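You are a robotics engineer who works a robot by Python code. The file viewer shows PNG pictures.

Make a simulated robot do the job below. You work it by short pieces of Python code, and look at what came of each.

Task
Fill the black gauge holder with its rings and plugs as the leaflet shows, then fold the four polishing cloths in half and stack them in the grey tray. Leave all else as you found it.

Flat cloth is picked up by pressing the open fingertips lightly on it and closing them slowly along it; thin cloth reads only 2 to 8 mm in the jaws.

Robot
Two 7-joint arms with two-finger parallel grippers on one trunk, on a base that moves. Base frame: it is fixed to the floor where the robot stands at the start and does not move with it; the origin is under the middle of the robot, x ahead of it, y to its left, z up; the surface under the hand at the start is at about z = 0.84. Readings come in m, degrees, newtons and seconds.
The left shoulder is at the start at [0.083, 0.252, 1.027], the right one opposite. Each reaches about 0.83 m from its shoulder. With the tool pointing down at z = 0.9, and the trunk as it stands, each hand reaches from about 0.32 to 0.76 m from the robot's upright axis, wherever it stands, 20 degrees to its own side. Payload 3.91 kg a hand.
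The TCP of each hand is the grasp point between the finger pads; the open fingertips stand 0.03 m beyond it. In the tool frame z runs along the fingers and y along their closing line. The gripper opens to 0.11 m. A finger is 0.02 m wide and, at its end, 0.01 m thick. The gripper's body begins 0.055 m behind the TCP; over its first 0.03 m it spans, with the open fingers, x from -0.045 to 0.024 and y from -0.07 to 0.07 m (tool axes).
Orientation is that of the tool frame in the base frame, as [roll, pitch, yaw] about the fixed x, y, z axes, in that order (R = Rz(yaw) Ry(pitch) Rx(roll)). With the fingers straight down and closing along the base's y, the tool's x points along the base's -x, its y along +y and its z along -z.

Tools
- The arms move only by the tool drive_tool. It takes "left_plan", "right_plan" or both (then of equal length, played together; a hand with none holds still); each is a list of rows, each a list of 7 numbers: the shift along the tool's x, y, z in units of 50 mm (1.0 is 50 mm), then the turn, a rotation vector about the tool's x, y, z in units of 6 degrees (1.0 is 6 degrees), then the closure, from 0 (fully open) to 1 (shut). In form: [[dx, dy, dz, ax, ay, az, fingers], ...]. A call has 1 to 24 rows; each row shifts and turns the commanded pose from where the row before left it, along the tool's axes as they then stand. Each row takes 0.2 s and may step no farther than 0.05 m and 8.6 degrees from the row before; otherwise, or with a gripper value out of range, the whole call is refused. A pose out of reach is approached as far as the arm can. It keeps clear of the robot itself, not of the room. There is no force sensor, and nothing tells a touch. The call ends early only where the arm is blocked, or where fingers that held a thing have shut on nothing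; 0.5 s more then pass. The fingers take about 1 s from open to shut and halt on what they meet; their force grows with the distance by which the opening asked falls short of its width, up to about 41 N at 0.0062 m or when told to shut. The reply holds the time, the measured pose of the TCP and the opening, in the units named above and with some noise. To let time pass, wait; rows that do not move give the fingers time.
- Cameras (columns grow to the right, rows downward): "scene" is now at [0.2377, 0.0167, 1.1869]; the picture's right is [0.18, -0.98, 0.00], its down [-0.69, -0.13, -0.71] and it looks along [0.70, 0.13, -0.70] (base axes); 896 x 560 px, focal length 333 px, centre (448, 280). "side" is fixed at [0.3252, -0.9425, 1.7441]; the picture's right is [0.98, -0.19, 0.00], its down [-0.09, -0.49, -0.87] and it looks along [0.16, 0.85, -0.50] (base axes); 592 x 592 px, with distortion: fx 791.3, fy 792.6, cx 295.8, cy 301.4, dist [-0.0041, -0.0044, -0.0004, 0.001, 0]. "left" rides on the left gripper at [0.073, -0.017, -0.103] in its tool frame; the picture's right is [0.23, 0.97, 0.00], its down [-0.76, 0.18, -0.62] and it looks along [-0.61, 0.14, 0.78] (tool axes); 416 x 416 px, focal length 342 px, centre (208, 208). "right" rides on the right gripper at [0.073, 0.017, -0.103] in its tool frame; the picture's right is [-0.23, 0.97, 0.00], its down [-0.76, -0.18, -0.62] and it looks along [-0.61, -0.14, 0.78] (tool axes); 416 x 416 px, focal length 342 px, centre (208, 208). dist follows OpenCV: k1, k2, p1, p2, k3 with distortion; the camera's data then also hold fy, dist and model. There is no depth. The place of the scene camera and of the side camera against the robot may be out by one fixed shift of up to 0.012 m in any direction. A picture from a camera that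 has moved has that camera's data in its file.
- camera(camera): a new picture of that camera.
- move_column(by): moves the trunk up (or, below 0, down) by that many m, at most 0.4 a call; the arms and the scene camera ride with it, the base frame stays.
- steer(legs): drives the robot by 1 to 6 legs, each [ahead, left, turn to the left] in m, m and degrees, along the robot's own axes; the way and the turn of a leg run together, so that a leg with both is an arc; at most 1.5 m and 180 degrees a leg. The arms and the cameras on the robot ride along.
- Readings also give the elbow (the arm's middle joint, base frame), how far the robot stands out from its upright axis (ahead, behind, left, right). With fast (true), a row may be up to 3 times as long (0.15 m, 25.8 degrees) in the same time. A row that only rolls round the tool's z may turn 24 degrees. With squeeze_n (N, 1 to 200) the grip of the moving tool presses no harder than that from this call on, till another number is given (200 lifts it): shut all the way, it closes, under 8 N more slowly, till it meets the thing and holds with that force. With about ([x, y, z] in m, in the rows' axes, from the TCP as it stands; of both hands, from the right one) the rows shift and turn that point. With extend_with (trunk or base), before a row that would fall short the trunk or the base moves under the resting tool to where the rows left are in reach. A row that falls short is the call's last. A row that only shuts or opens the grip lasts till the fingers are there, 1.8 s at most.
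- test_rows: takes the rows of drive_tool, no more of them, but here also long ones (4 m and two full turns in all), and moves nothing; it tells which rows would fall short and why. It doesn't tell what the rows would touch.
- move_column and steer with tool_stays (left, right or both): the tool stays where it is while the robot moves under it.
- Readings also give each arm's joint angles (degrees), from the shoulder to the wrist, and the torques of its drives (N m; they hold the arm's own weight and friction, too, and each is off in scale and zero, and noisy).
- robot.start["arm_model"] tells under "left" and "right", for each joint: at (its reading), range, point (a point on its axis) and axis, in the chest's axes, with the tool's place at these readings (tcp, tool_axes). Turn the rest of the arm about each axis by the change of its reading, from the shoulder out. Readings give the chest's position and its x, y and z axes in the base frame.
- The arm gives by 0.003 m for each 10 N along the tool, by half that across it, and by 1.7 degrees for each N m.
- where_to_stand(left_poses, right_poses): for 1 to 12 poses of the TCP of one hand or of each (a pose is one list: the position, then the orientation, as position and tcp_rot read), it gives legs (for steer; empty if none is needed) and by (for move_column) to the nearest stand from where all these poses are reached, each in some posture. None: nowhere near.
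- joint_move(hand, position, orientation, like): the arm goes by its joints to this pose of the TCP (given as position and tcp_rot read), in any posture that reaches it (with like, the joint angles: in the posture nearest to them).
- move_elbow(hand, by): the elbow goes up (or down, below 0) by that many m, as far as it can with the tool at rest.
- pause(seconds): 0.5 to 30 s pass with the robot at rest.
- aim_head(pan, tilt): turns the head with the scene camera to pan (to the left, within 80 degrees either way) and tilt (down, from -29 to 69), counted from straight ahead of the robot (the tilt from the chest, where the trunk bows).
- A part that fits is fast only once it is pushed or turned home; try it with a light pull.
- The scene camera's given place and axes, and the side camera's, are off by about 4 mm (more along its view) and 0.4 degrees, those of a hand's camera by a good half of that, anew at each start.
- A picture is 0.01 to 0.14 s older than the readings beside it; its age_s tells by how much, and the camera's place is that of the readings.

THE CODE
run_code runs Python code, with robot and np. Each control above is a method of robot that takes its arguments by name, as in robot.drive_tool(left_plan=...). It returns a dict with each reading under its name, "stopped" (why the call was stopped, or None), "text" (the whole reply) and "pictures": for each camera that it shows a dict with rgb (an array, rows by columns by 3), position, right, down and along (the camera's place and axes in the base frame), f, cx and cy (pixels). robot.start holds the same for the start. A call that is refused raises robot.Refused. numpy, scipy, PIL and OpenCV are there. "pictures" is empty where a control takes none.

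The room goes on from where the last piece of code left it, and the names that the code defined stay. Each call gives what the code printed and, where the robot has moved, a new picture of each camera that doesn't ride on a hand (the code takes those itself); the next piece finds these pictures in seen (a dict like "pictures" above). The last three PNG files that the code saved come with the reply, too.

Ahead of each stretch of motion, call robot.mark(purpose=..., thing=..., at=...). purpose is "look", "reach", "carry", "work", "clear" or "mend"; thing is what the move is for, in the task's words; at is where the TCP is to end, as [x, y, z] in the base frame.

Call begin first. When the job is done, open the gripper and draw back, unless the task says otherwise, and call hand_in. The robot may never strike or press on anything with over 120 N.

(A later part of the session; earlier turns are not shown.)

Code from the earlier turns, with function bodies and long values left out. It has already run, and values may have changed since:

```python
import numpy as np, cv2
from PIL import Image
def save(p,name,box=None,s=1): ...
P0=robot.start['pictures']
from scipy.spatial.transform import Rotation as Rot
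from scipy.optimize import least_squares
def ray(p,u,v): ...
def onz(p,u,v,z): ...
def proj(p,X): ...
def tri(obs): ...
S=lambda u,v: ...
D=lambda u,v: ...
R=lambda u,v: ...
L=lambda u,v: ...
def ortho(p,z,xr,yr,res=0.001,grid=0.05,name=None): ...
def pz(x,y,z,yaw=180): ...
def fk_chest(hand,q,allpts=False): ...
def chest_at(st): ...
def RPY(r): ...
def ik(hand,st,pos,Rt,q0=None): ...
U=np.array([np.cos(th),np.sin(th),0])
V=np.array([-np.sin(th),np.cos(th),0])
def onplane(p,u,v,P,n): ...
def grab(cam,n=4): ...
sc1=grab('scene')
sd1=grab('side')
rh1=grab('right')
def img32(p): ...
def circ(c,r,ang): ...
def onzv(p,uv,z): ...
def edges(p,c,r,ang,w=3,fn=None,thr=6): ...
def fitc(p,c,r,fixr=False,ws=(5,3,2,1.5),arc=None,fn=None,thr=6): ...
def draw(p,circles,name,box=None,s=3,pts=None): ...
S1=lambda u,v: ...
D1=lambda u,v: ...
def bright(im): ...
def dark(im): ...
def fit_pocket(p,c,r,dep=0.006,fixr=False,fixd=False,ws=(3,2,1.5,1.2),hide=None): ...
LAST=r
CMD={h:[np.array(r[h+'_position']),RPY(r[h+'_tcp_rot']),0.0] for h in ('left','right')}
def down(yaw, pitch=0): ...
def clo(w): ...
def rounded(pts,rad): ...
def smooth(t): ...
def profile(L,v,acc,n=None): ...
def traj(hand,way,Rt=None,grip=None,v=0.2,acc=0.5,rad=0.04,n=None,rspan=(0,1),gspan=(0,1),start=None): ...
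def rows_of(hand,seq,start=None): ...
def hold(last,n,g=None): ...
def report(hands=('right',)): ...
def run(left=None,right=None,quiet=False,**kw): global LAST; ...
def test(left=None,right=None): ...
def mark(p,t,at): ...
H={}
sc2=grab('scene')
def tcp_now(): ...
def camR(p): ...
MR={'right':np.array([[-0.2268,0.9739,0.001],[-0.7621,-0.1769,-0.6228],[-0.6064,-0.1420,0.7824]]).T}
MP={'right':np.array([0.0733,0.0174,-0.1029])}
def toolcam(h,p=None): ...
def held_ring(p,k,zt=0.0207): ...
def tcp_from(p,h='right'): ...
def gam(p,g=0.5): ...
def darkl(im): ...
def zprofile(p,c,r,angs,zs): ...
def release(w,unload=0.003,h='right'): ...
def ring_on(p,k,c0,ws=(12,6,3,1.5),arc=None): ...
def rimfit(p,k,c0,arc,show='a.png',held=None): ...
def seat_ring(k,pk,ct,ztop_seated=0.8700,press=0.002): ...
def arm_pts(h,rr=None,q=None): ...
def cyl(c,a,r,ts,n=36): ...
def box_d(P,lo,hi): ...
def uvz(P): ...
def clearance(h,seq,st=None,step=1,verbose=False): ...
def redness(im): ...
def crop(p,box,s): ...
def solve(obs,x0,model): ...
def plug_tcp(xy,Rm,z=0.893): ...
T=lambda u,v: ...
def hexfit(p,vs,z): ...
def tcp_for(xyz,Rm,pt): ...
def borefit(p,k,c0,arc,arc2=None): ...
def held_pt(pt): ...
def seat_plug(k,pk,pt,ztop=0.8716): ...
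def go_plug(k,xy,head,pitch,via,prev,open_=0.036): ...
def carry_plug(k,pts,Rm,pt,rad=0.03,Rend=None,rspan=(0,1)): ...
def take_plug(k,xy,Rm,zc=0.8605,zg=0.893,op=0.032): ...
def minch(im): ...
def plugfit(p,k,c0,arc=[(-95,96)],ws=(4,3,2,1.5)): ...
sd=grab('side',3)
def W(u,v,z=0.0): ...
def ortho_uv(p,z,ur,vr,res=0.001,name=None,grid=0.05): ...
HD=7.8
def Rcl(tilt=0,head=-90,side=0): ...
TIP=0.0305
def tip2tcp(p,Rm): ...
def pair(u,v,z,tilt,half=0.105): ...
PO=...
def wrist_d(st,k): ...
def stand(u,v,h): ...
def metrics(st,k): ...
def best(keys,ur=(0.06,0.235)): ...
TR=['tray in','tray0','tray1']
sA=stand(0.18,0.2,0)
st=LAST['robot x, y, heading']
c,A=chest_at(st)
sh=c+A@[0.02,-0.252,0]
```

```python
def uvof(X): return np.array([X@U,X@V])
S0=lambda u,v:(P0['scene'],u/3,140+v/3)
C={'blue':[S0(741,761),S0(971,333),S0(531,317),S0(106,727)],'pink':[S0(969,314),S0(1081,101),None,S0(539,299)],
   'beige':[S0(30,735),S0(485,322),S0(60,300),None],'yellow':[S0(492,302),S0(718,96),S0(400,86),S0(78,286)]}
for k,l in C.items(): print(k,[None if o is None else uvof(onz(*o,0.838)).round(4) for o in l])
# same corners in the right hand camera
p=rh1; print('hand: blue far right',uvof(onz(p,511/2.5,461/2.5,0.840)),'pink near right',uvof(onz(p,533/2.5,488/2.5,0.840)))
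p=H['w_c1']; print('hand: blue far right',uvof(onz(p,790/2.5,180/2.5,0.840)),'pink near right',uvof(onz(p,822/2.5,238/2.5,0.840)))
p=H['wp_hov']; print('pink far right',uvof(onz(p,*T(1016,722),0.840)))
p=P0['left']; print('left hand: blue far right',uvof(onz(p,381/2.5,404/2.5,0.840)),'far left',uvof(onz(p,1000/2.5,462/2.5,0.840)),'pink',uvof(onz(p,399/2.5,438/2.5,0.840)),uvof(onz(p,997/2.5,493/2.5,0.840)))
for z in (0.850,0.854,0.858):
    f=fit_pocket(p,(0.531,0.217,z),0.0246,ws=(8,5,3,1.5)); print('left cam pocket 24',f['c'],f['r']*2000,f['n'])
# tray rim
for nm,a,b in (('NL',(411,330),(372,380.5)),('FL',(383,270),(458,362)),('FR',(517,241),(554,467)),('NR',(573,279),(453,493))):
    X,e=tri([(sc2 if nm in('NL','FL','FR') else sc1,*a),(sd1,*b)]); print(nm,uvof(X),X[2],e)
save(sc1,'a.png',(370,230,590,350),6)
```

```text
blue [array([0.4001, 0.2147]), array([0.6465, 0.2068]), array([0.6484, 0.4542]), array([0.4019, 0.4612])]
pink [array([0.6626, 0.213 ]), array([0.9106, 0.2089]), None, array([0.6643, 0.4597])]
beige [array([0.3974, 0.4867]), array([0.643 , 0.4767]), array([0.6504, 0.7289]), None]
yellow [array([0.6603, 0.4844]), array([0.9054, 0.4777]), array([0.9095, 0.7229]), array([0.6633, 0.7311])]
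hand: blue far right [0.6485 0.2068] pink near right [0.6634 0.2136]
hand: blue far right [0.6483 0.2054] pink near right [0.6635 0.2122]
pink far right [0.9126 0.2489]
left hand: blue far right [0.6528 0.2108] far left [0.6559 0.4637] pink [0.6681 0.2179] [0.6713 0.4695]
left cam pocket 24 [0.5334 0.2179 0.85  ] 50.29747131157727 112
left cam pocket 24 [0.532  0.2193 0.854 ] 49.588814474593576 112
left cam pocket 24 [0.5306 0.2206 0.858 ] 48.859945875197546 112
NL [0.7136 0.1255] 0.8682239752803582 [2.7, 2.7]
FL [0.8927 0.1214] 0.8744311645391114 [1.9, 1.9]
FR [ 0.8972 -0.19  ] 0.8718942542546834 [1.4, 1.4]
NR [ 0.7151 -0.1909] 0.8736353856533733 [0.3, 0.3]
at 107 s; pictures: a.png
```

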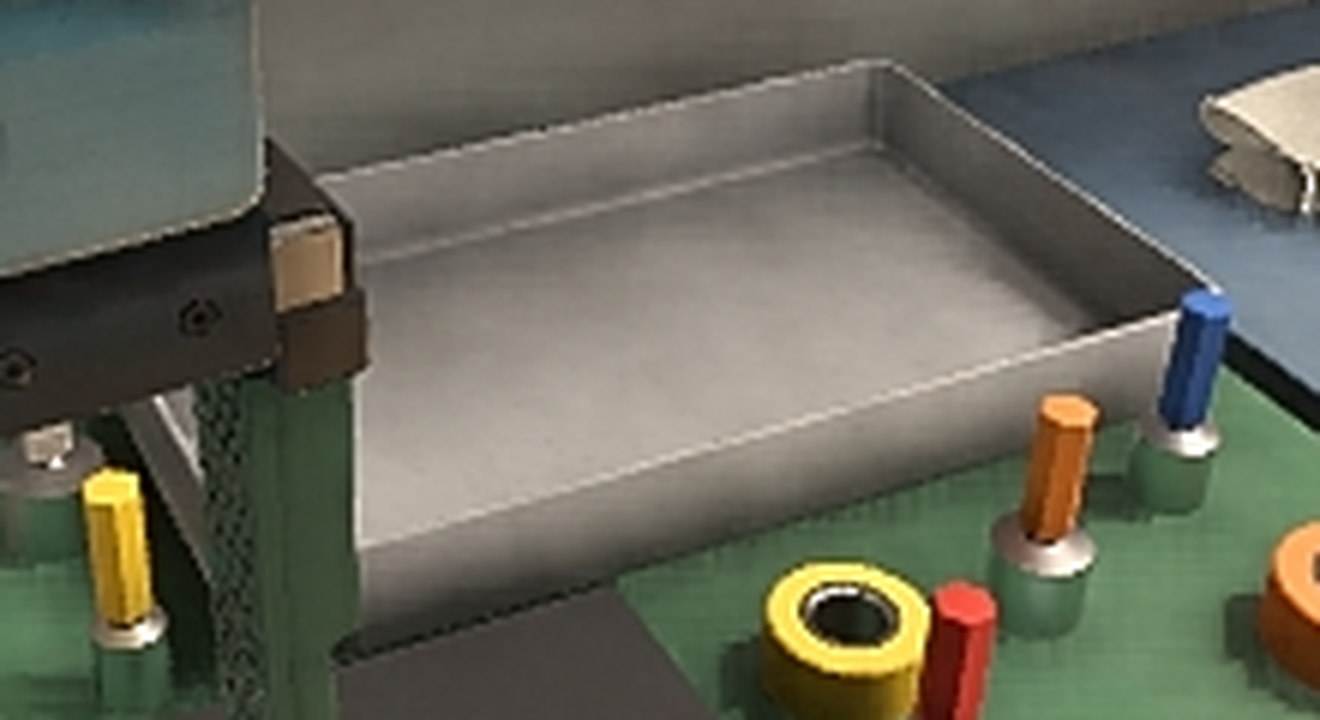

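```python
Rp=Rcl(0)
p0=CMD['right'][0]+[0,0,0.0018]; st0=[p0,CMD['right'][1],clo(0.05)]
seq=traj('right',[p0+[0,0,0.05],W(0.52,0.222,0.968),W(0.524,0.225,0.935)],Rp,rad=0.025,rspan=(0.2,0.9),v=0.12,start=st0)
print(len(seq)); test(right=seq)
mark('clear','red plug',p0+[0,0,0.05]); run(right=release(0.05,0.0018),quiet=True)
mark('reach','blue cloth',W(0.524,0.225,0.869)); run(right=seq)
st=LAST['robot x, y, heading']; tl=W(0.525,0.434,0.955)
for seed in ([135,60,-95,120,85,-93,-30],[135,60,-95,120,-81,87,150]):
    q,e,el=ik('left',st,tl,Rp,seed); print(q.round(0),e,el)
q,e,el=ik('left',st,tl,Rp,LAST['left_joint angles']); print('present branch',q.round(0),e,el)
seq=traj('left',[tl],Rp); test(left=seq)
sA=stand(0.21,0.13,5)
for k in ['pink','tray in','tray0','tray1']:
    for h,seed in (('left',[135,30,-95,90,85,-93,-30]),('right',[135,30,-95,90,-80,90,-20])):
        q,e,el=ik(h,sA,*PO[k][h],seed); print(k,h,q.round(0),round(e,1),uvof(el).round(2),el[2].round(2))
H['bl_hovR']=grab('right'); save(H['bl_hovR'],'a.png',None,2)
```

```text
17
every row is in reach
right t 112.0 pos [0.4898 0.295  0.936 ] err mm [1.2 1.  1. ] rot err [-0.   0.1 -0.1] open 0.0499 q [148.6, 25.3, -99.3, 113.2, -69.1, 82.9, -1.0] tau [14.82, -0.34, 6.58, -3.63, -0.2, -0.25, -0.17] stopped None
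[141.  39. -88. 116. 107. -96. -15.] 0.0008736316762802878 [0.3153 0.7704 1.1067]
[144.  39. -91. 116. -72.  93. 164.] 0.0007763510216025168 [0.3113 0.7697 1.1189]
present branch [-16. 145.  65. 116. 119. -77. -23.] 0.0013513336673998291 [0.2831 0.7469 1.2012]
every row is in reach
pink left [129.  39. -92.  81.  94. -92. -53.] 0.0 [0.53 0.6 ] 1.05
pink right [131.  -3. -95.  58. -81.  89. -24.] 0.0 [ 0.64 -0.04] 1.06
tray in left [141.  -3. -93.  83.  52. -81.  -4.] 0.0 [0.59 0.37] 1.12
tray in right [ 140.   66.  -92.  121. -127.   71.  -24.] 0.0 [ 0.5  -0.39] 1.07
tray0 left [137.  -6. -96.  73.  55. -75.  -9.] 0.0 [0.6  0.35] 1.1
tray0 right [ 137.   62.  -95.  112. -126.   67.  -26.] 0.0 [ 0.52 -0.38] 1.06
tray1 left [131.  -3. -94.  87.  67. -84.  -3.] 0.0 [0.6  0.37] 1.06
tray1 right [ 134.   68.  -98.  125. -114.   75.  -24.] 0.0 [ 0.49 -0.4 ] 1.05
at 112 s; pictures: scene, side, a.png
```

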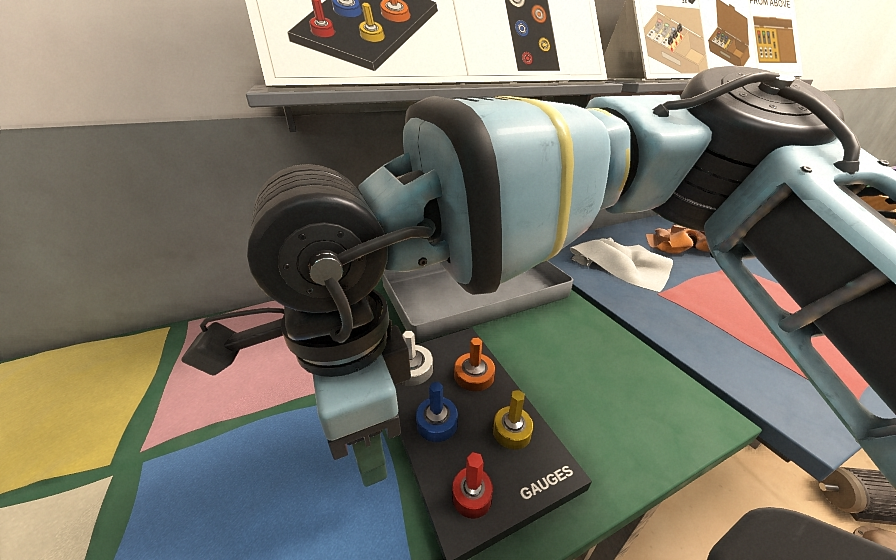

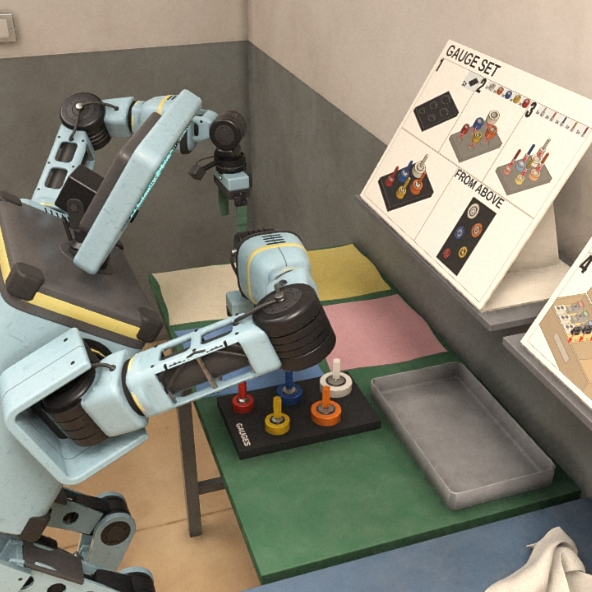

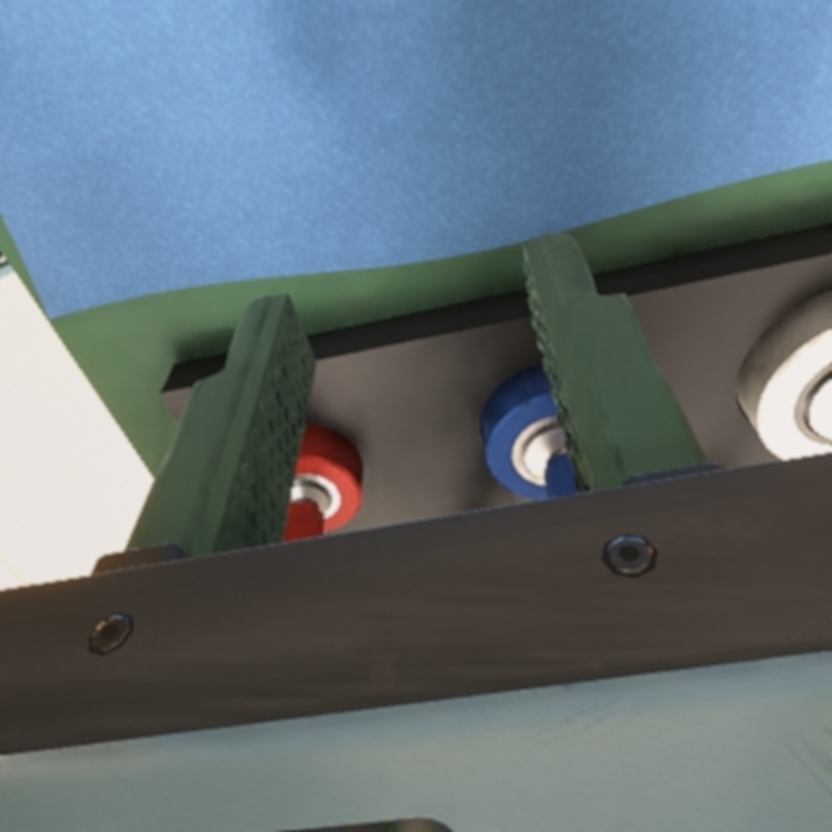

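```python
p=H['bl_hovR']; print('near right corner',uvof(onz(p,51/2,317/2,0.840)),'edge mid',uvof(onz(p,410/2,265/2,0.840)))
mark('reach','blue cloth',W(0.525,0.434,0.869))
rpy=Rot.from_matrix(Rp).as_euler('xyz',degrees=True)
LAST=robot.joint_move(hand='left',position=[float(x) for x in tl],orientation=[float(x) for x in rpy],like=[141,39,-88,116,107,-96,-15])
CMD['left']=[tl.copy(),Rp.copy(),0.0]
print(LAST['text']); report(('left','right'))
H['bl_hovL']=grab('left'); save(H['bl_hovL'],'a.png',None,2.5)
```

```text
near right corner [0.397  0.2135] edge mid [0.5179 0.2046]
clock: 117.7
left_position: [0.4613, 0.5013, 0.9549]
left_tcp_rot: [-180.0, 0.3, 97.7]
left_opening: 0.11
left_joint angles: [139.6, 38.6, -86.4, 115.7, 106.7, -96.2, -15.8]
left_joint torques: [14.91, 0.44, 5.78, 0.36, 0.12, -0.14, -0.13]
left_elbow: [0.3141, 0.77, 1.1019]
right_position: [0.4898, 0.295, 0.9362]
right_tcp_rot: [180.0, 0.0, 97.8]
right_opening: 0.0499
right_joint angles: [149.0, 25.2, -99.3, 113.1, -68.8, 83.0, -1.0]
right_joint torques: [15.1, 0.44, 7.55, -3.41, -0.15, -0.17, -0.09]
right_elbow: [0.498, -0.012, 1.153]
trunk travel left (down, up): [-0.288, 0.226]
robot x, y, heading: [0.0634, 0.2707, 11.9]
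stands out: [0.51, 0.32, 0.5, 0.42]
chest position: [0.125, 0.284, 1.0374]
chest axes: [[0.8081, 0.1713, -0.5636], [-0.2074, 0.9783, 0.0001], [0.5514, 0.1168, 0.826]]
head pan, tilt: [-28.1, 32.9]
left t 117.7 pos [0.4613 0.5013 0.9549] err mm [ 0.1  0.1 -0.1] rot err [-0.3 -0.  -0.1] open 0.11 q [139.6, 38.6, -86.4, 115.7, 106.7, -96.2, -15.8] tau [14.91, 0.44, 5.78, 0.36, 0.12, -0.14, -0.13] stopped None
right t 117.7 pos [0.4898 0.295  0.9362] err mm [1.2 1.  1.2] rot err [-0.  0.  0.] open 0.0499 q [149.0, 25.2, -99.3, 113.1, -68.8, 83.0, -1.0] tau [15.1, 0.44, 7.55, -3.41, -0.15, -0.17, -0.09] stopped None
at 118 s; pictures: scene, side, a.png
```

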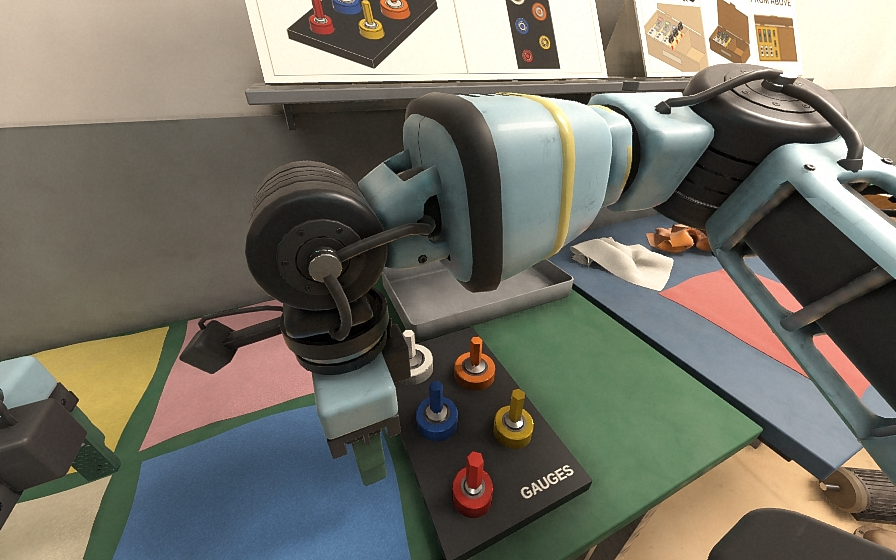

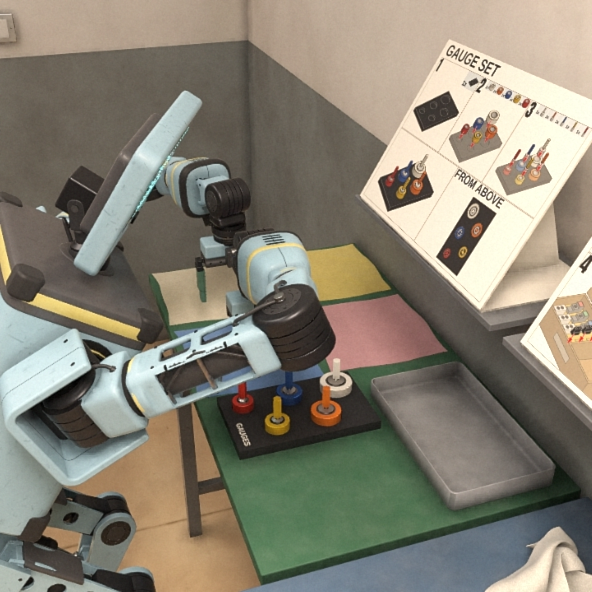

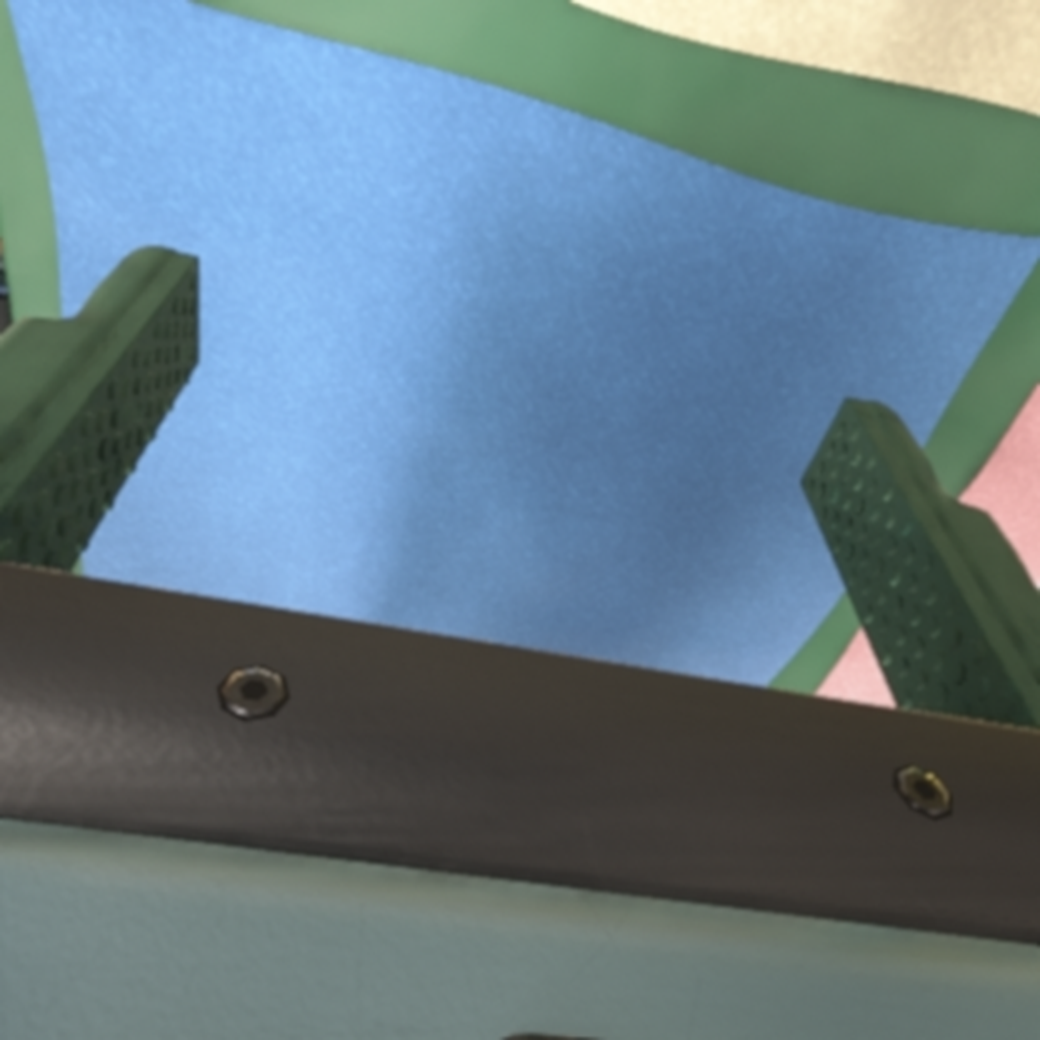

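```python
p=H['bl_hovL']; Rt=RPY(LAST['left_tcp_rot'])
print(Rt.T@(p['position']-LAST['left_position']),(Rt.T@camR(p)).T.ravel())
MP['left']=np.array([0.0733,-0.0174,-0.1029]); m=np.array([[0.2268,0.9739,0],[-0.7621,0.1769,-0.6228],[-0.6064,0.1420,0.7824]]).T
u_,_,v_=np.linalg.svd(m); MR['left']=u_@v_
tc=toolcam('left')
ob=[(1,-.055,199/2.5,257/2.5),(-1,-.055,199/2.5,361/2.5),(1,.055,846/2.5,398/2.5),(-1,.055,800/2.5,482/2.5)]
def f(q): return np.concatenate([proj(tc,[q[0]+s*q[3],q[1]+y,q[2]])[0]-[u,v] for s,y,u,v in ob])
s=least_squares(f,[0,0,0.03,0.01],x_scale=1e-3); print(s.x,s.fun.round(1))
for q in [(10,10),(45,150),(60,310),(1038,240),(1036,262),(930,440),(780,680),(190,3),(500,86),(750,176)]: print(q,uvof(onz(p,q[0]/2.5,q[1]/2.5,0.840)))
ortho_uv(p,0.840,(0.37,0.70),(0.25,0.52),0.0004,'a.png',0.025)
```

```text
[ 0.0735 -0.0172 -0.1033] [ 0.2274  0.9737  0.0004 -0.7614  0.1779 -0.6234 -0.6072  0.1415  0.7819]
[0.0027 0.0004 0.0273 0.0093] [-0.1  0.4 -0.1  0.4 -0.  -0.5  0.2 -0.4]
(10, 10) [0.4048 0.4526]
(45, 150) [0.4089 0.4233]
(60, 310) [0.4082 0.3804]
(1038, 240) [0.6567 0.4581]
(1036, 262) [0.6597 0.4527]
(930, 440) [0.6615 0.3958]
(780, 680) [0.6625 0.2828]
(190, 3) [0.4436 0.463 ]
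(500, 86) [0.5135 0.4621]
(750, 176) [0.5779 0.4563]
at 118 s; pictures: a.png
```

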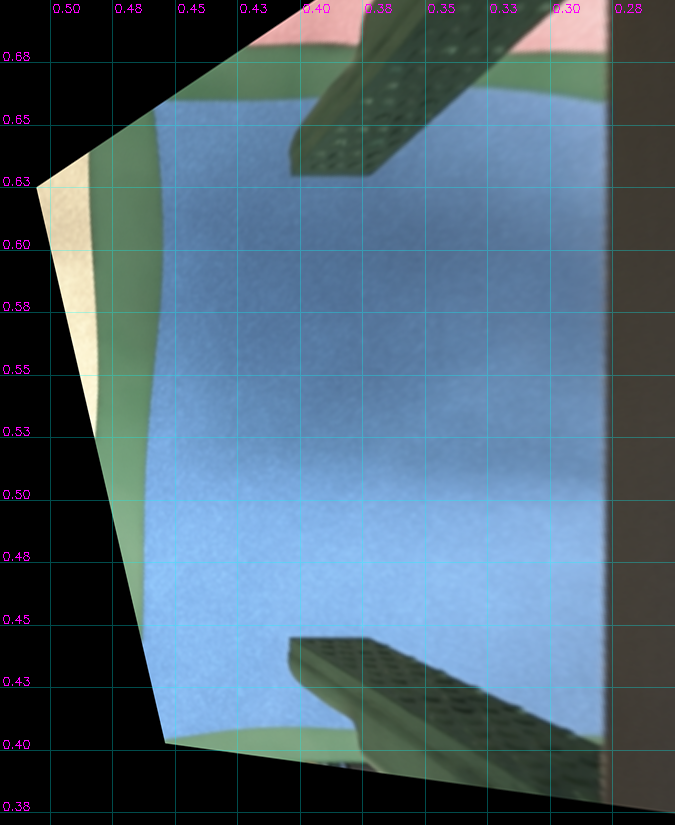

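```python
def both(wl,wr,Rl=None,Rr=None,gl=None,gr=None,**kw):
    a=traj('left',wl,Rl,gl,**kw); b=traj('right',wr,Rr,gr,**kw); n=max(len(a),len(b)); kw['n']=n
    return dict(left=traj('left',wl,Rl,gl,**kw),right=traj('right',wr,Rr,gr,**kw))
def cat(a,b): return {h:a[h]+b[h] for h in a}
def lin(d,dz,n,g=None):
    o={}
    for h,s in d.items():
        p,Rm,g0=s[-1]; z=dz[h] if isinstance(dz,dict) else dz
        o[h]=[[p+[0,0,z*(i+1)/n],Rm,g0 if g is None else g0+(g-g0)*(i+1)/n] for i in range(n)]
    return o
def now(): return {h:[CMD[h]] for h in CMD}
gL=W(0.533,0.437); gR=W(0.5225,0.224)-[0.0012,0.001,0]
d=both([gL+[0,0,0.90],gL+[0,0,0.878]],[gR+[0,0,0.90],gR+[0,0,0.877]],gl=clo(0.05),v=0.1,acc=0.3,rad=0.01,gspan=(0,0.7))
d=cat(d,lin(d,{'left':-0.009,'right':-0.009},3))
test(**d); run(**d)
a=grab('left',2);b=grab('right',2); Image.fromarray(np.hstack([crop(a,(0,0,416,300),1.7),crop(b,(0,0,416,300),1.7)])).save('a.png')
```

```text
every row is in reach
left t 119.9 pos [0.469  0.5052 0.874 ] err mm [ 0.2 -0.1  5. ] rot err [ 0.3 -0.4 -0.1] open 0.0499 q [131.9, 39.3, -92.2, 117.8, 96.1, -89.6, -15.9] tau [11.39, -0.29, 2.85, 1.56, 0.01, 0.28, -0.03] stopped None
right t 119.9 pos [0.4876 0.293  0.8704] err mm [1.5 1.2 2.4] rot err [-0.   0.1  0. ] open 0.0499 q [143.6, 24.8, -104.8, 116.2, -76.7, 76.7, 1.7] tau [13.44, -0.14, 6.55, -2.21, -0.37, -0.07, -0.23] stopped None
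at 120 s; pictures: scene, side, a.png
```

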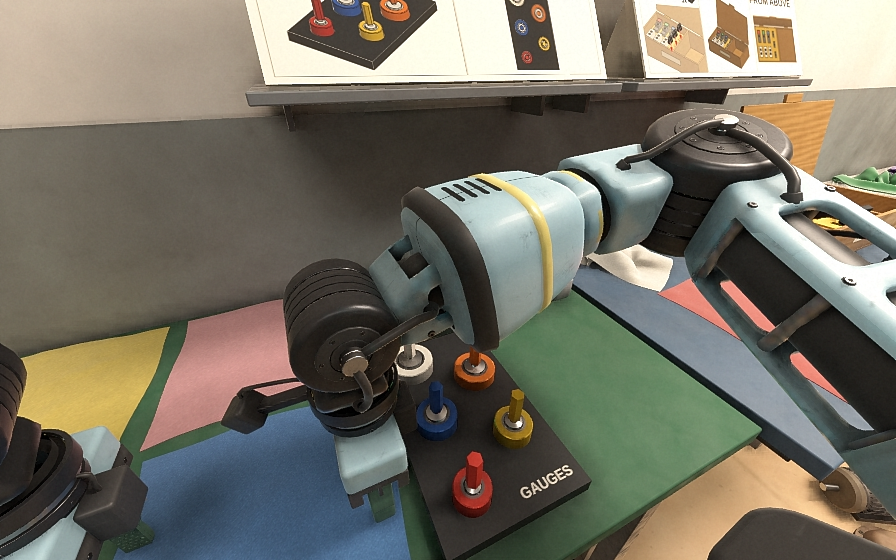

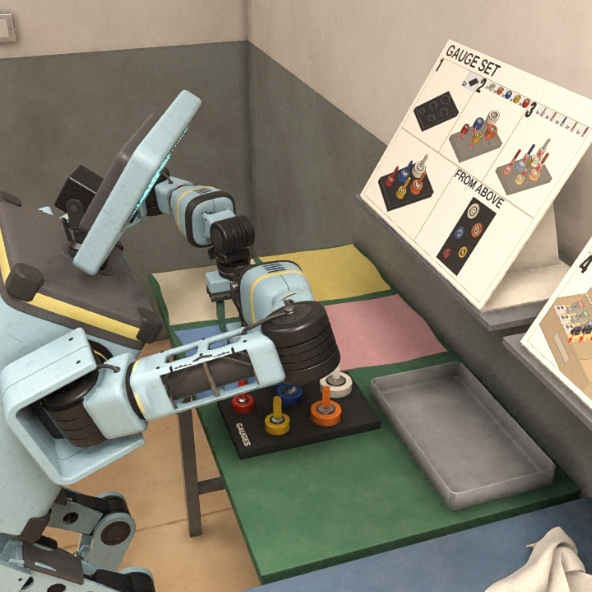

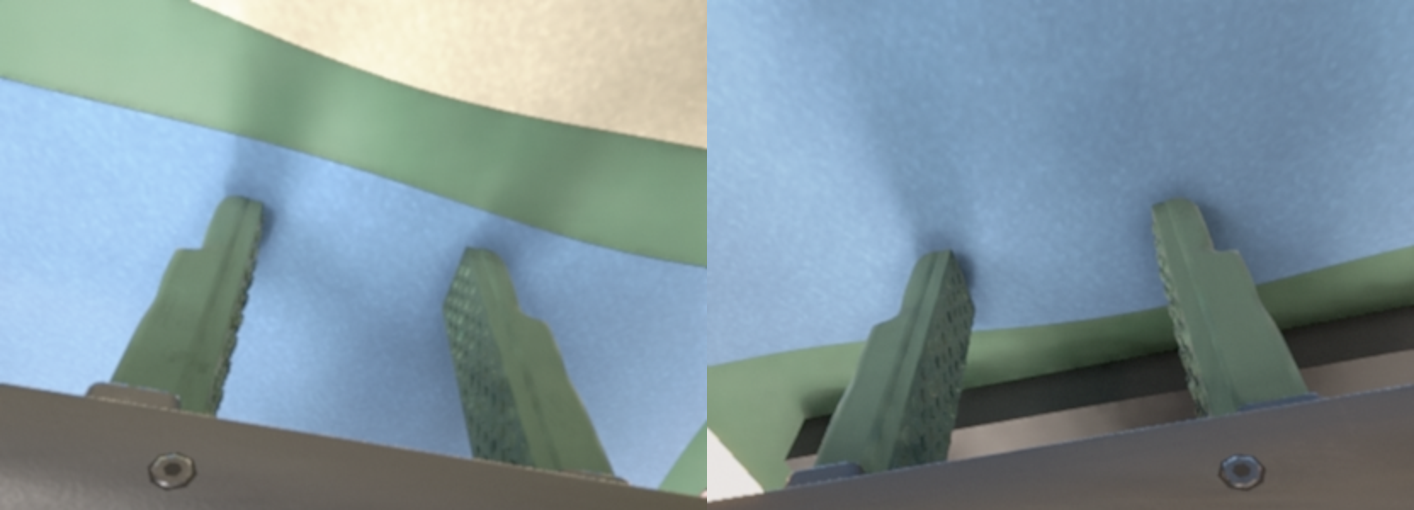

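```python
mark('work','blue cloth',CMD['right'][0])
d=lin(now(),{'left':0.0032,'right':-0.0002},1)
d=cat(d,lin(d,0,9,1.0))
run(**d)
def hands(name='a.png',n=2,box=(0,0,416,300),s=1.7):
    a=grab('left',n);b=grab('right',n); Image.fromarray(np.hstack([crop(a,box,s),crop(b,box,s)])).save(name); return a,b
a,b=hands()
```

```text
left t 124.3 pos [0.4682 0.5052 0.8742] err mm [-0.6 -0.1  2. ] rot err [0.1 0.  0.1] open 0.0019 q [131.7, 39.3, -92.0, 117.8, 96.3, -89.9, -15.7] tau [14.25, 0.21, 5.08, 0.86, -0.13, 0.26, -0.08] stopped None
right t 124.3 pos [0.4877 0.293  0.8703] err mm [1.6 1.2 2.5] rot err [ 0.  -0.1  0.1] open 0.0019 q [143.6, 24.9, -104.8, 116.3, -76.9, 76.7, 1.8] tau [13.83, 0.49, 5.53, -2.21, -0.2, -0.12, -0.22] stopped None
at 124 s; pictures: scene, side, a.png
```

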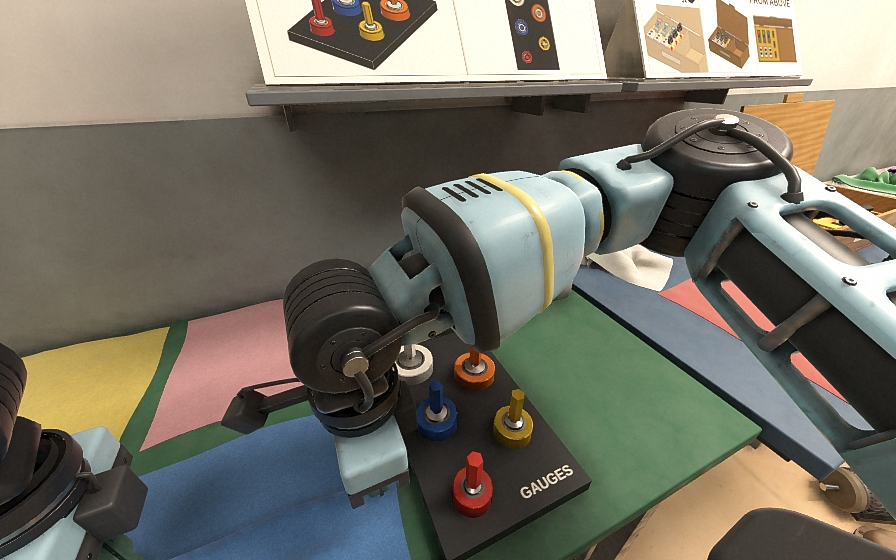

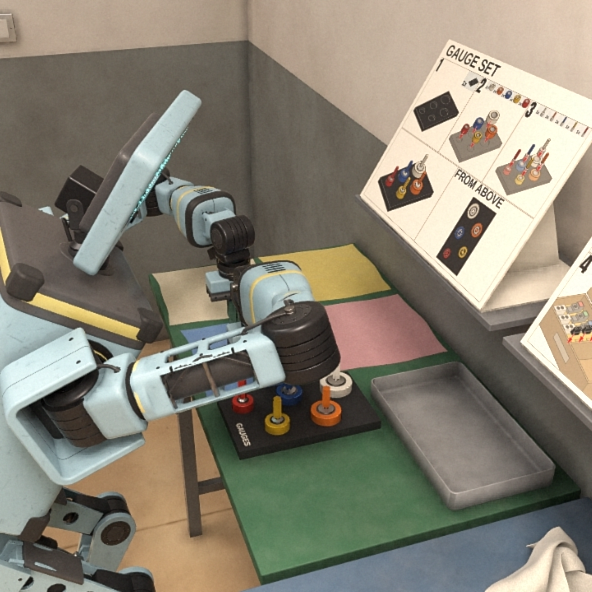

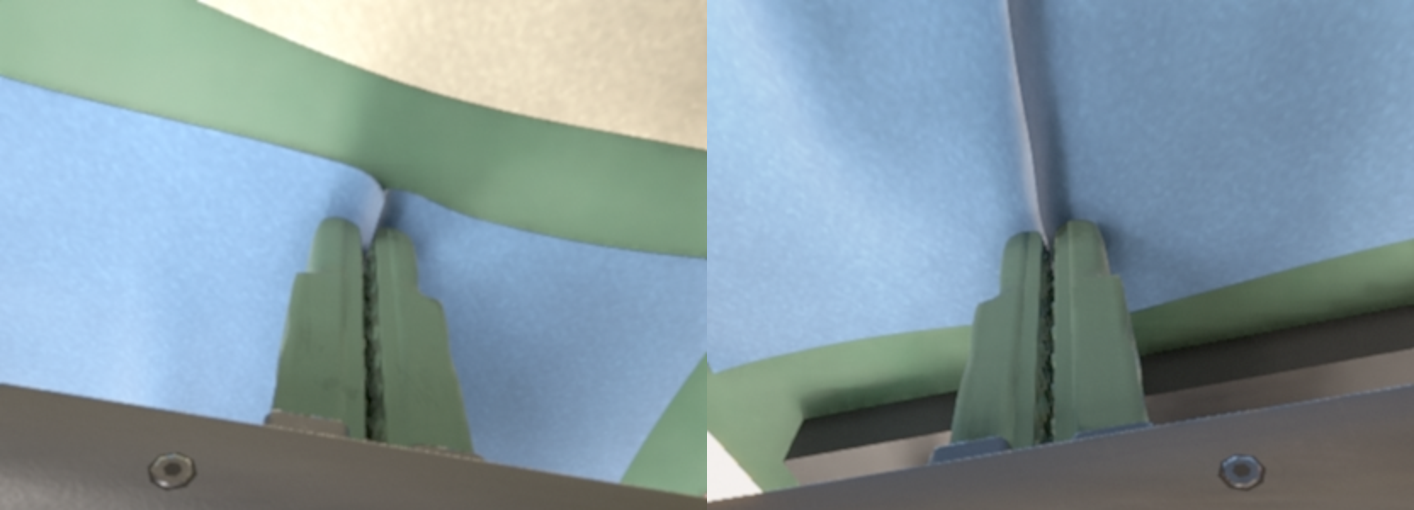

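```python
print('left far edge',uvof(onz(a,622/1.7,485/1.7,0.843)),uvof(onz(a,705/1.7,355/1.7,0.843)),'tcp',uvof(np.array(LAST['left_position'])))
print('right near corner',uvof(onz(b,7/1.7,372/1.7,0.840)),'tcp',uvof(np.array(LAST['right_position'])))
sc5=grab('scene',2); sd5=grab('side',2)
o1=ortho_uv(sc5,0.839,(0.37,0.72),(0.17,0.52),0.0005); o2=ortho_uv(sd5,0.839,(0.37,0.72),(0.17,0.52),0.0005)
Image.fromarray(np.hstack([o1,o2])).save('a.png')
```

```text
left far edge [0.6476 0.3699] [0.641  0.4299] tcp [0.5324 0.437 ]
right near corner [0.4126 0.2109] tcp [0.523  0.2241]
at 124 s; pictures: a.png
```

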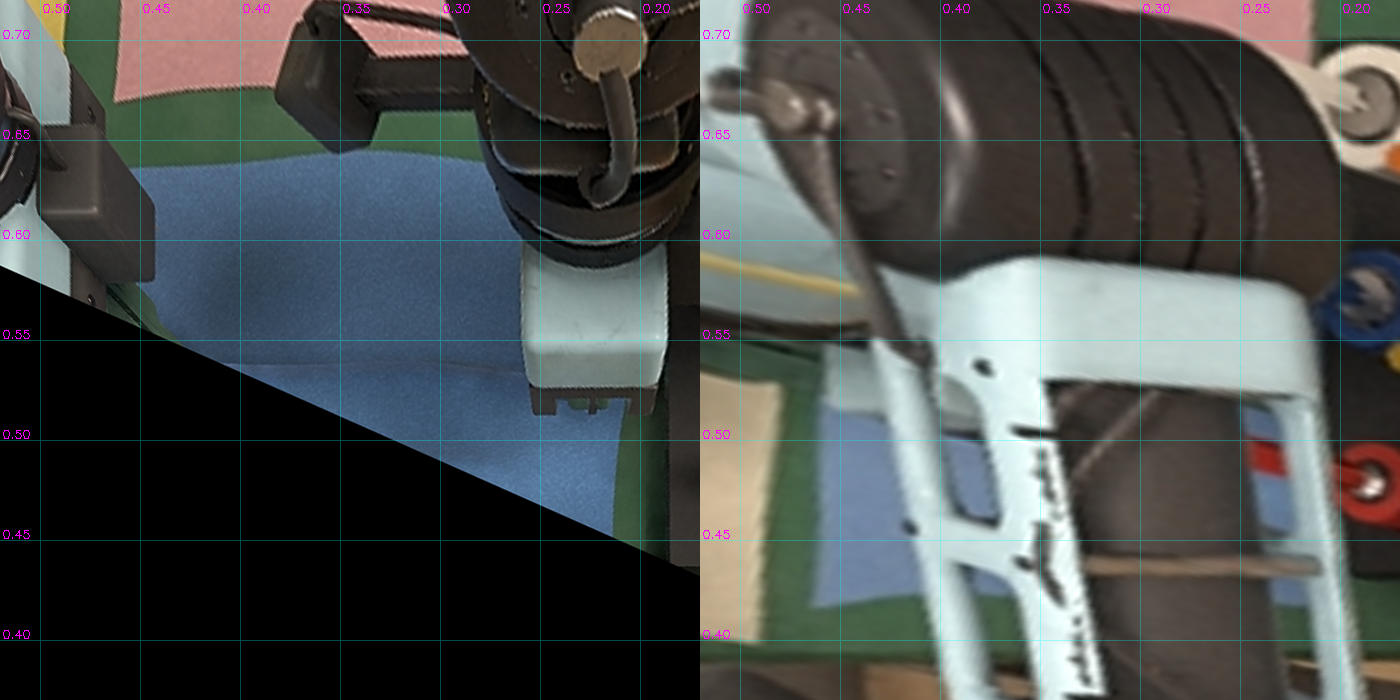

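```python
def set_pair():
    # offsets of each commanded fingertip point from their common middle
    global OFF
    t={h:CMD[h][0]+CMD[h][1][:,2]*TIP for h in CMD}
    m=(t['left']+t['right'])/2; m[2]=t['right'][2]; m+=U*((t['right']-m)@U)
    OFF={h:t[h]-m for h in t}; return m
def pair_state():
    h='right'; t=CMD[h][0]+CMD[h][1][:,2]*TIP-OFF[h]; z=CMD[h][1][:,2]
    return t,np.degrees(np.arctan2(z@U,-z[2]))
def pair_traj(keys,v=0.15,acc=0.3,rad=0.03,n=None,grip=None,squeeze=0.0):
    # keys: (u,v,tip z,tilt); rounded path through them
    m,t0=pair_state(); K=0.0022
    pts=[np.r_[m@U,m@V,m[2],t0*K]]+[np.r_[k[:3],k[3]*K] for k in keys]
    P=rounded(pts,rad); s=np.r_[0,np.cumsum(np.linalg.norm(np.diff(P,axis=0),axis=1))]
    while True:
        f=profile(s[-1],v,acc,n); out={'left':[],'right':[]}
        for a in f:
            q=[np.interp(a*s[-1],s,P[:,k]) for k in range(4)]; Rm=Rcl(q[3]/K)
            for h,sg in (('left',1),('right',-1)):
                out[h].append([tip2tcp(W(*q[:3])+OFF[h]-V*sg*squeeze/2*min(1,a*3),Rm),Rm,CMD[h][2] if grip is None else CMD[h][2]+(grip-CMD[h][2])*a])
        if all(np.linalg.norm(x[:3])<0.99 and np.linalg.norm(x[3:6])<1.4 for h in out for x in np.array(rows_of(h,out[h]))): return out
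        n=len(f)+1
m=set_pair(); print(uvof(m),m[2],{h:(uvof(OFF[h]),OFF[h][2]) for h in OFF})
d=pair_traj([(m@U,m@V,0.95,0),(0.53,m@V,1.045,12)],v=0.12,squeeze=0.003)
print(len(d['left'])); test(**d)
mark('work','blue cloth',d['right'][-1][0]); run(**d); m=set_pair()
a,b=hands()
```

```text
[0.5212 0.3301] 0.8373 {'left': (array([0.0118, 0.1069]), np.float64(0.0043999999999999595)), 'right': (array([-0.    , -0.1069]), np.float64(0.0))}
11
every row is in reach
left t 127.0 pos [0.4714 0.5045 1.0796] err mm [-0.   0.4  0.4] rot err [ 0.1  0.  -0. ] open 0.0019 q [151.9, 36.7, -79.8, 109.4, 109.1, -103.0, -17.9] tau [14.02, 0.07, 5.77, -1.03, -0.06, -0.04, -0.09] stopped None
right t 127.0 pos [0.4904 0.2944 1.0761] err mm [2.1 0.7 1.3] rot err [-0.2  0.1  0.1] open 0.0019 q [157.2, 24.3, -84.5, 107.2, -67.4, 98.4, -0.7] tau [13.88, 0.36, 7.29, -4.43, -0.23, 0.05, -0.23] stopped None
at 128 s; pictures: scene, side, a.png
```

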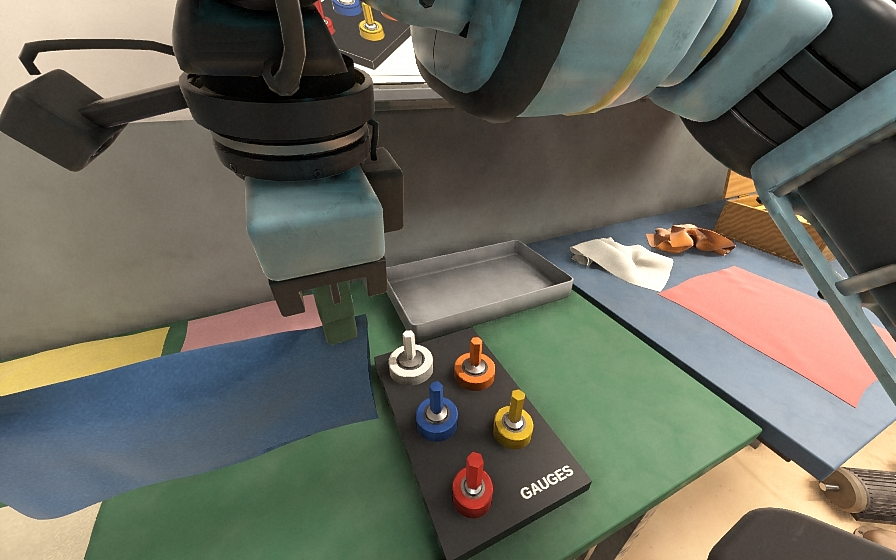

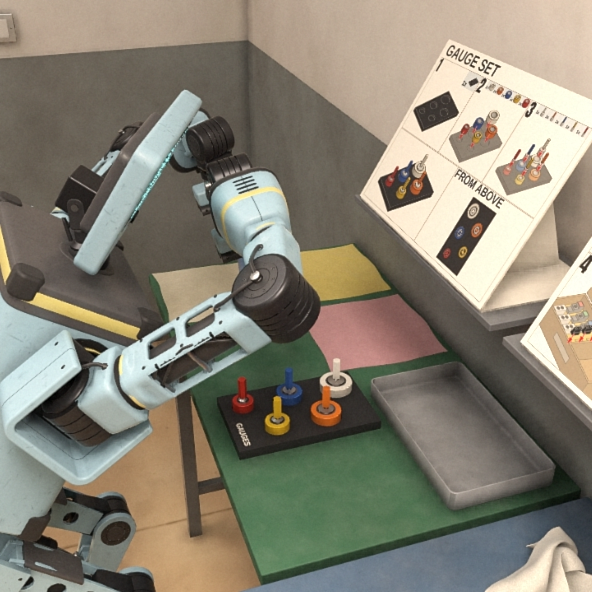

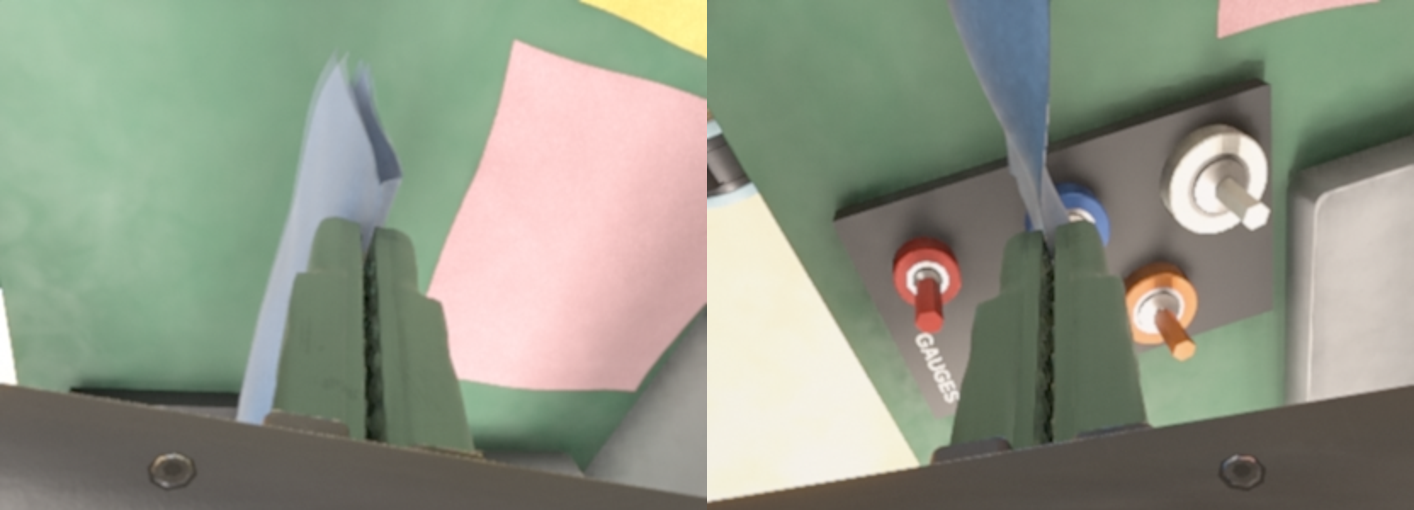

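```python
s=seen['scene']
for q in [(377,418),(45,519),(200,472)]: X=onplane(s,*q,W(0.53,0),U); print('hem',uvof(X),X[2])
def walk(u,v,head=None,dry=False):
    global LAST
    st=LAST['robot x, y, heading']; head=st[2] if head is None else head; dh=head-st[2]
    dw=W(u,v)-np.array([st[0],st[1],0]); a=np.radians(st[2]+dh/2); k=1 if abs(dh)<1e-3 else np.radians(dh/2)/np.sin(np.radians(dh/2))
    leg=[float(k*(dw[0]*np.cos(a)+dw[1]*np.sin(a))),float(k*(-dw[0]*np.sin(a)+dw[1]*np.cos(a))),float(dh)]
    Rz=Rot.from_euler('z',dh,degrees=True).as_matrix(); o=np.array([st[0],st[1],0])
    if dry:
        for h in CMD: clearance(h,[[Rz@(CMD[h][0]-o)+W(u,v),Rz@CMD[h][1],0]],st=(*W(u,v)[:2],head))
        return leg
    err={h:(np.array(LAST[h+'_position'])-CMD[h][0],Rot.from_matrix(RPY(LAST[h+'_tcp_rot'])@CMD[h][1].T)) for h in CMD}
    LAST=robot.steer(legs=[leg]); s2=LAST['robot x, y, heading']; Rz=Rot.from_euler('z',s2[2]-st[2],degrees=True).as_matrix()
    for h in CMD: CMD[h]=[Rz@(CMD[h][0]-o)+np.array([s2[0],s2[1],0]),Rz@CMD[h][1],CMD[h][2]]
    print('leg',np.round(leg,3),'now',uvof(np.array([s2[0],s2[1],0])),s2[2],LAST['stopped']); report(('left','right'))
print(walk(0.21,0.135,dry=True))
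```

```text
hem [0.53   0.2136] 0.939575373550438
hem [0.53   0.4286] 0.9598885696959892
hem [0.53   0.3456] 0.9518715825751053
left {'shelf': (0.0229, 0), 'wall': (0.2235, 0), 'table': (0.2473, 0), 'ikerr': (-0.0, 0)} q end [ 152.   37.  -80.  110.  109. -103.  -17.]
right {'shelf': (0.0326, 0), 'wall': (0.2353, 0), 'table': (0.2746, 0), 'ikerr': (-0.0, 0)} q end [157.  25. -84. 108. -67.  98.   0.]
[0.10125777675809045, -0.13216899452709172, 0.0]
at 128 s; pictures: none, as the robot has not moved
```

```python
mark('carry','blue cloth',W(0.77,-0.14,0.88))
walk(0.205,0.135)
print(LAST['text'])
m=set_pair(); print(uvof(m),m[2],{h:(uvof(OFF[h]),OFF[h][2]) for h in OFF})
a,b=hands()
```

```text
leg [ 0.096 -0.132  0.   ] now [0.2037 0.1337] 12.0 None
left t 129.9 pos [0.5937 0.3943 1.0791] err mm [ 2.4  0.  -0.1] rot err [-0.   0.1 -0.2] open 0.0019 q [151.9, 36.7, -79.8, 109.4, 109.1, -103.0, -17.9] tau [14.49, -0.49, 5.29, -1.44, 0.03, -0.07, -0.11] stopped None
right t 129.9 pos [0.6124 0.1843 1.0757] err mm [3.8 0.5 0.9] rot err [-0.2  0.2 -0.1] open 0.0019 q [157.2, 24.3, -84.6, 107.2, -67.3, 98.4, -0.7] tau [13.31, 0.63, 6.63, -3.89, -0.32, -0.2, -0.2] stopped None
clock: 129.9
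left_position: [0.5937, 0.3943, 1.0791]
left_tcp_rot: [168.1, 0.0, 97.7]
left_opening: 0.0019
left_joint angles: [151.9, 36.7, -79.8, 109.4, 109.1, -103.0, -17.9]
left_joint torques: [14.49, -0.49, 5.29, -1.44, 0.03, -0.07, -0.11]
left_elbow: [0.4191, 0.6471, 1.1641]
right_position: [0.6124, 0.1843, 1.0757]
right_tcp_rot: [168.2, 0.2, 97.8]
right_opening: 0.0019
right_joint angles: [157.2, 24.3, -84.6, 107.2, -67.3, 98.4, -0.7]
right_joint torques: [13.31, 0.63, 6.63, -3.89, -0.32, -0.2, -0.2]
right_elbow: [0.595, -0.122, 1.201]
trunk travel left (down, up): [-0.288, 0.227]
robot x, y, heading: [0.1837, 0.1601, 12.0]
stands out: [0.5, 0.32, 0.5, 0.42]
chest position: [0.2469, 0.1741, 1.0386]
chest axes: [[0.8087, 0.1703, -0.563], [-0.2059, 0.9786, 0.0002], [0.551, 0.1157, 0.8265]]
head pan, tilt: [-28.1, 32.9]
[0.6342 0.2049] 1.045 {'left': (array([0.0115, 0.1054]), np.float64(0.0043999999999999595)), 'right': (array([-0.    , -0.1054]), np.float64(0.0))}
at 130 s; pictures: scene, side, a.png
```

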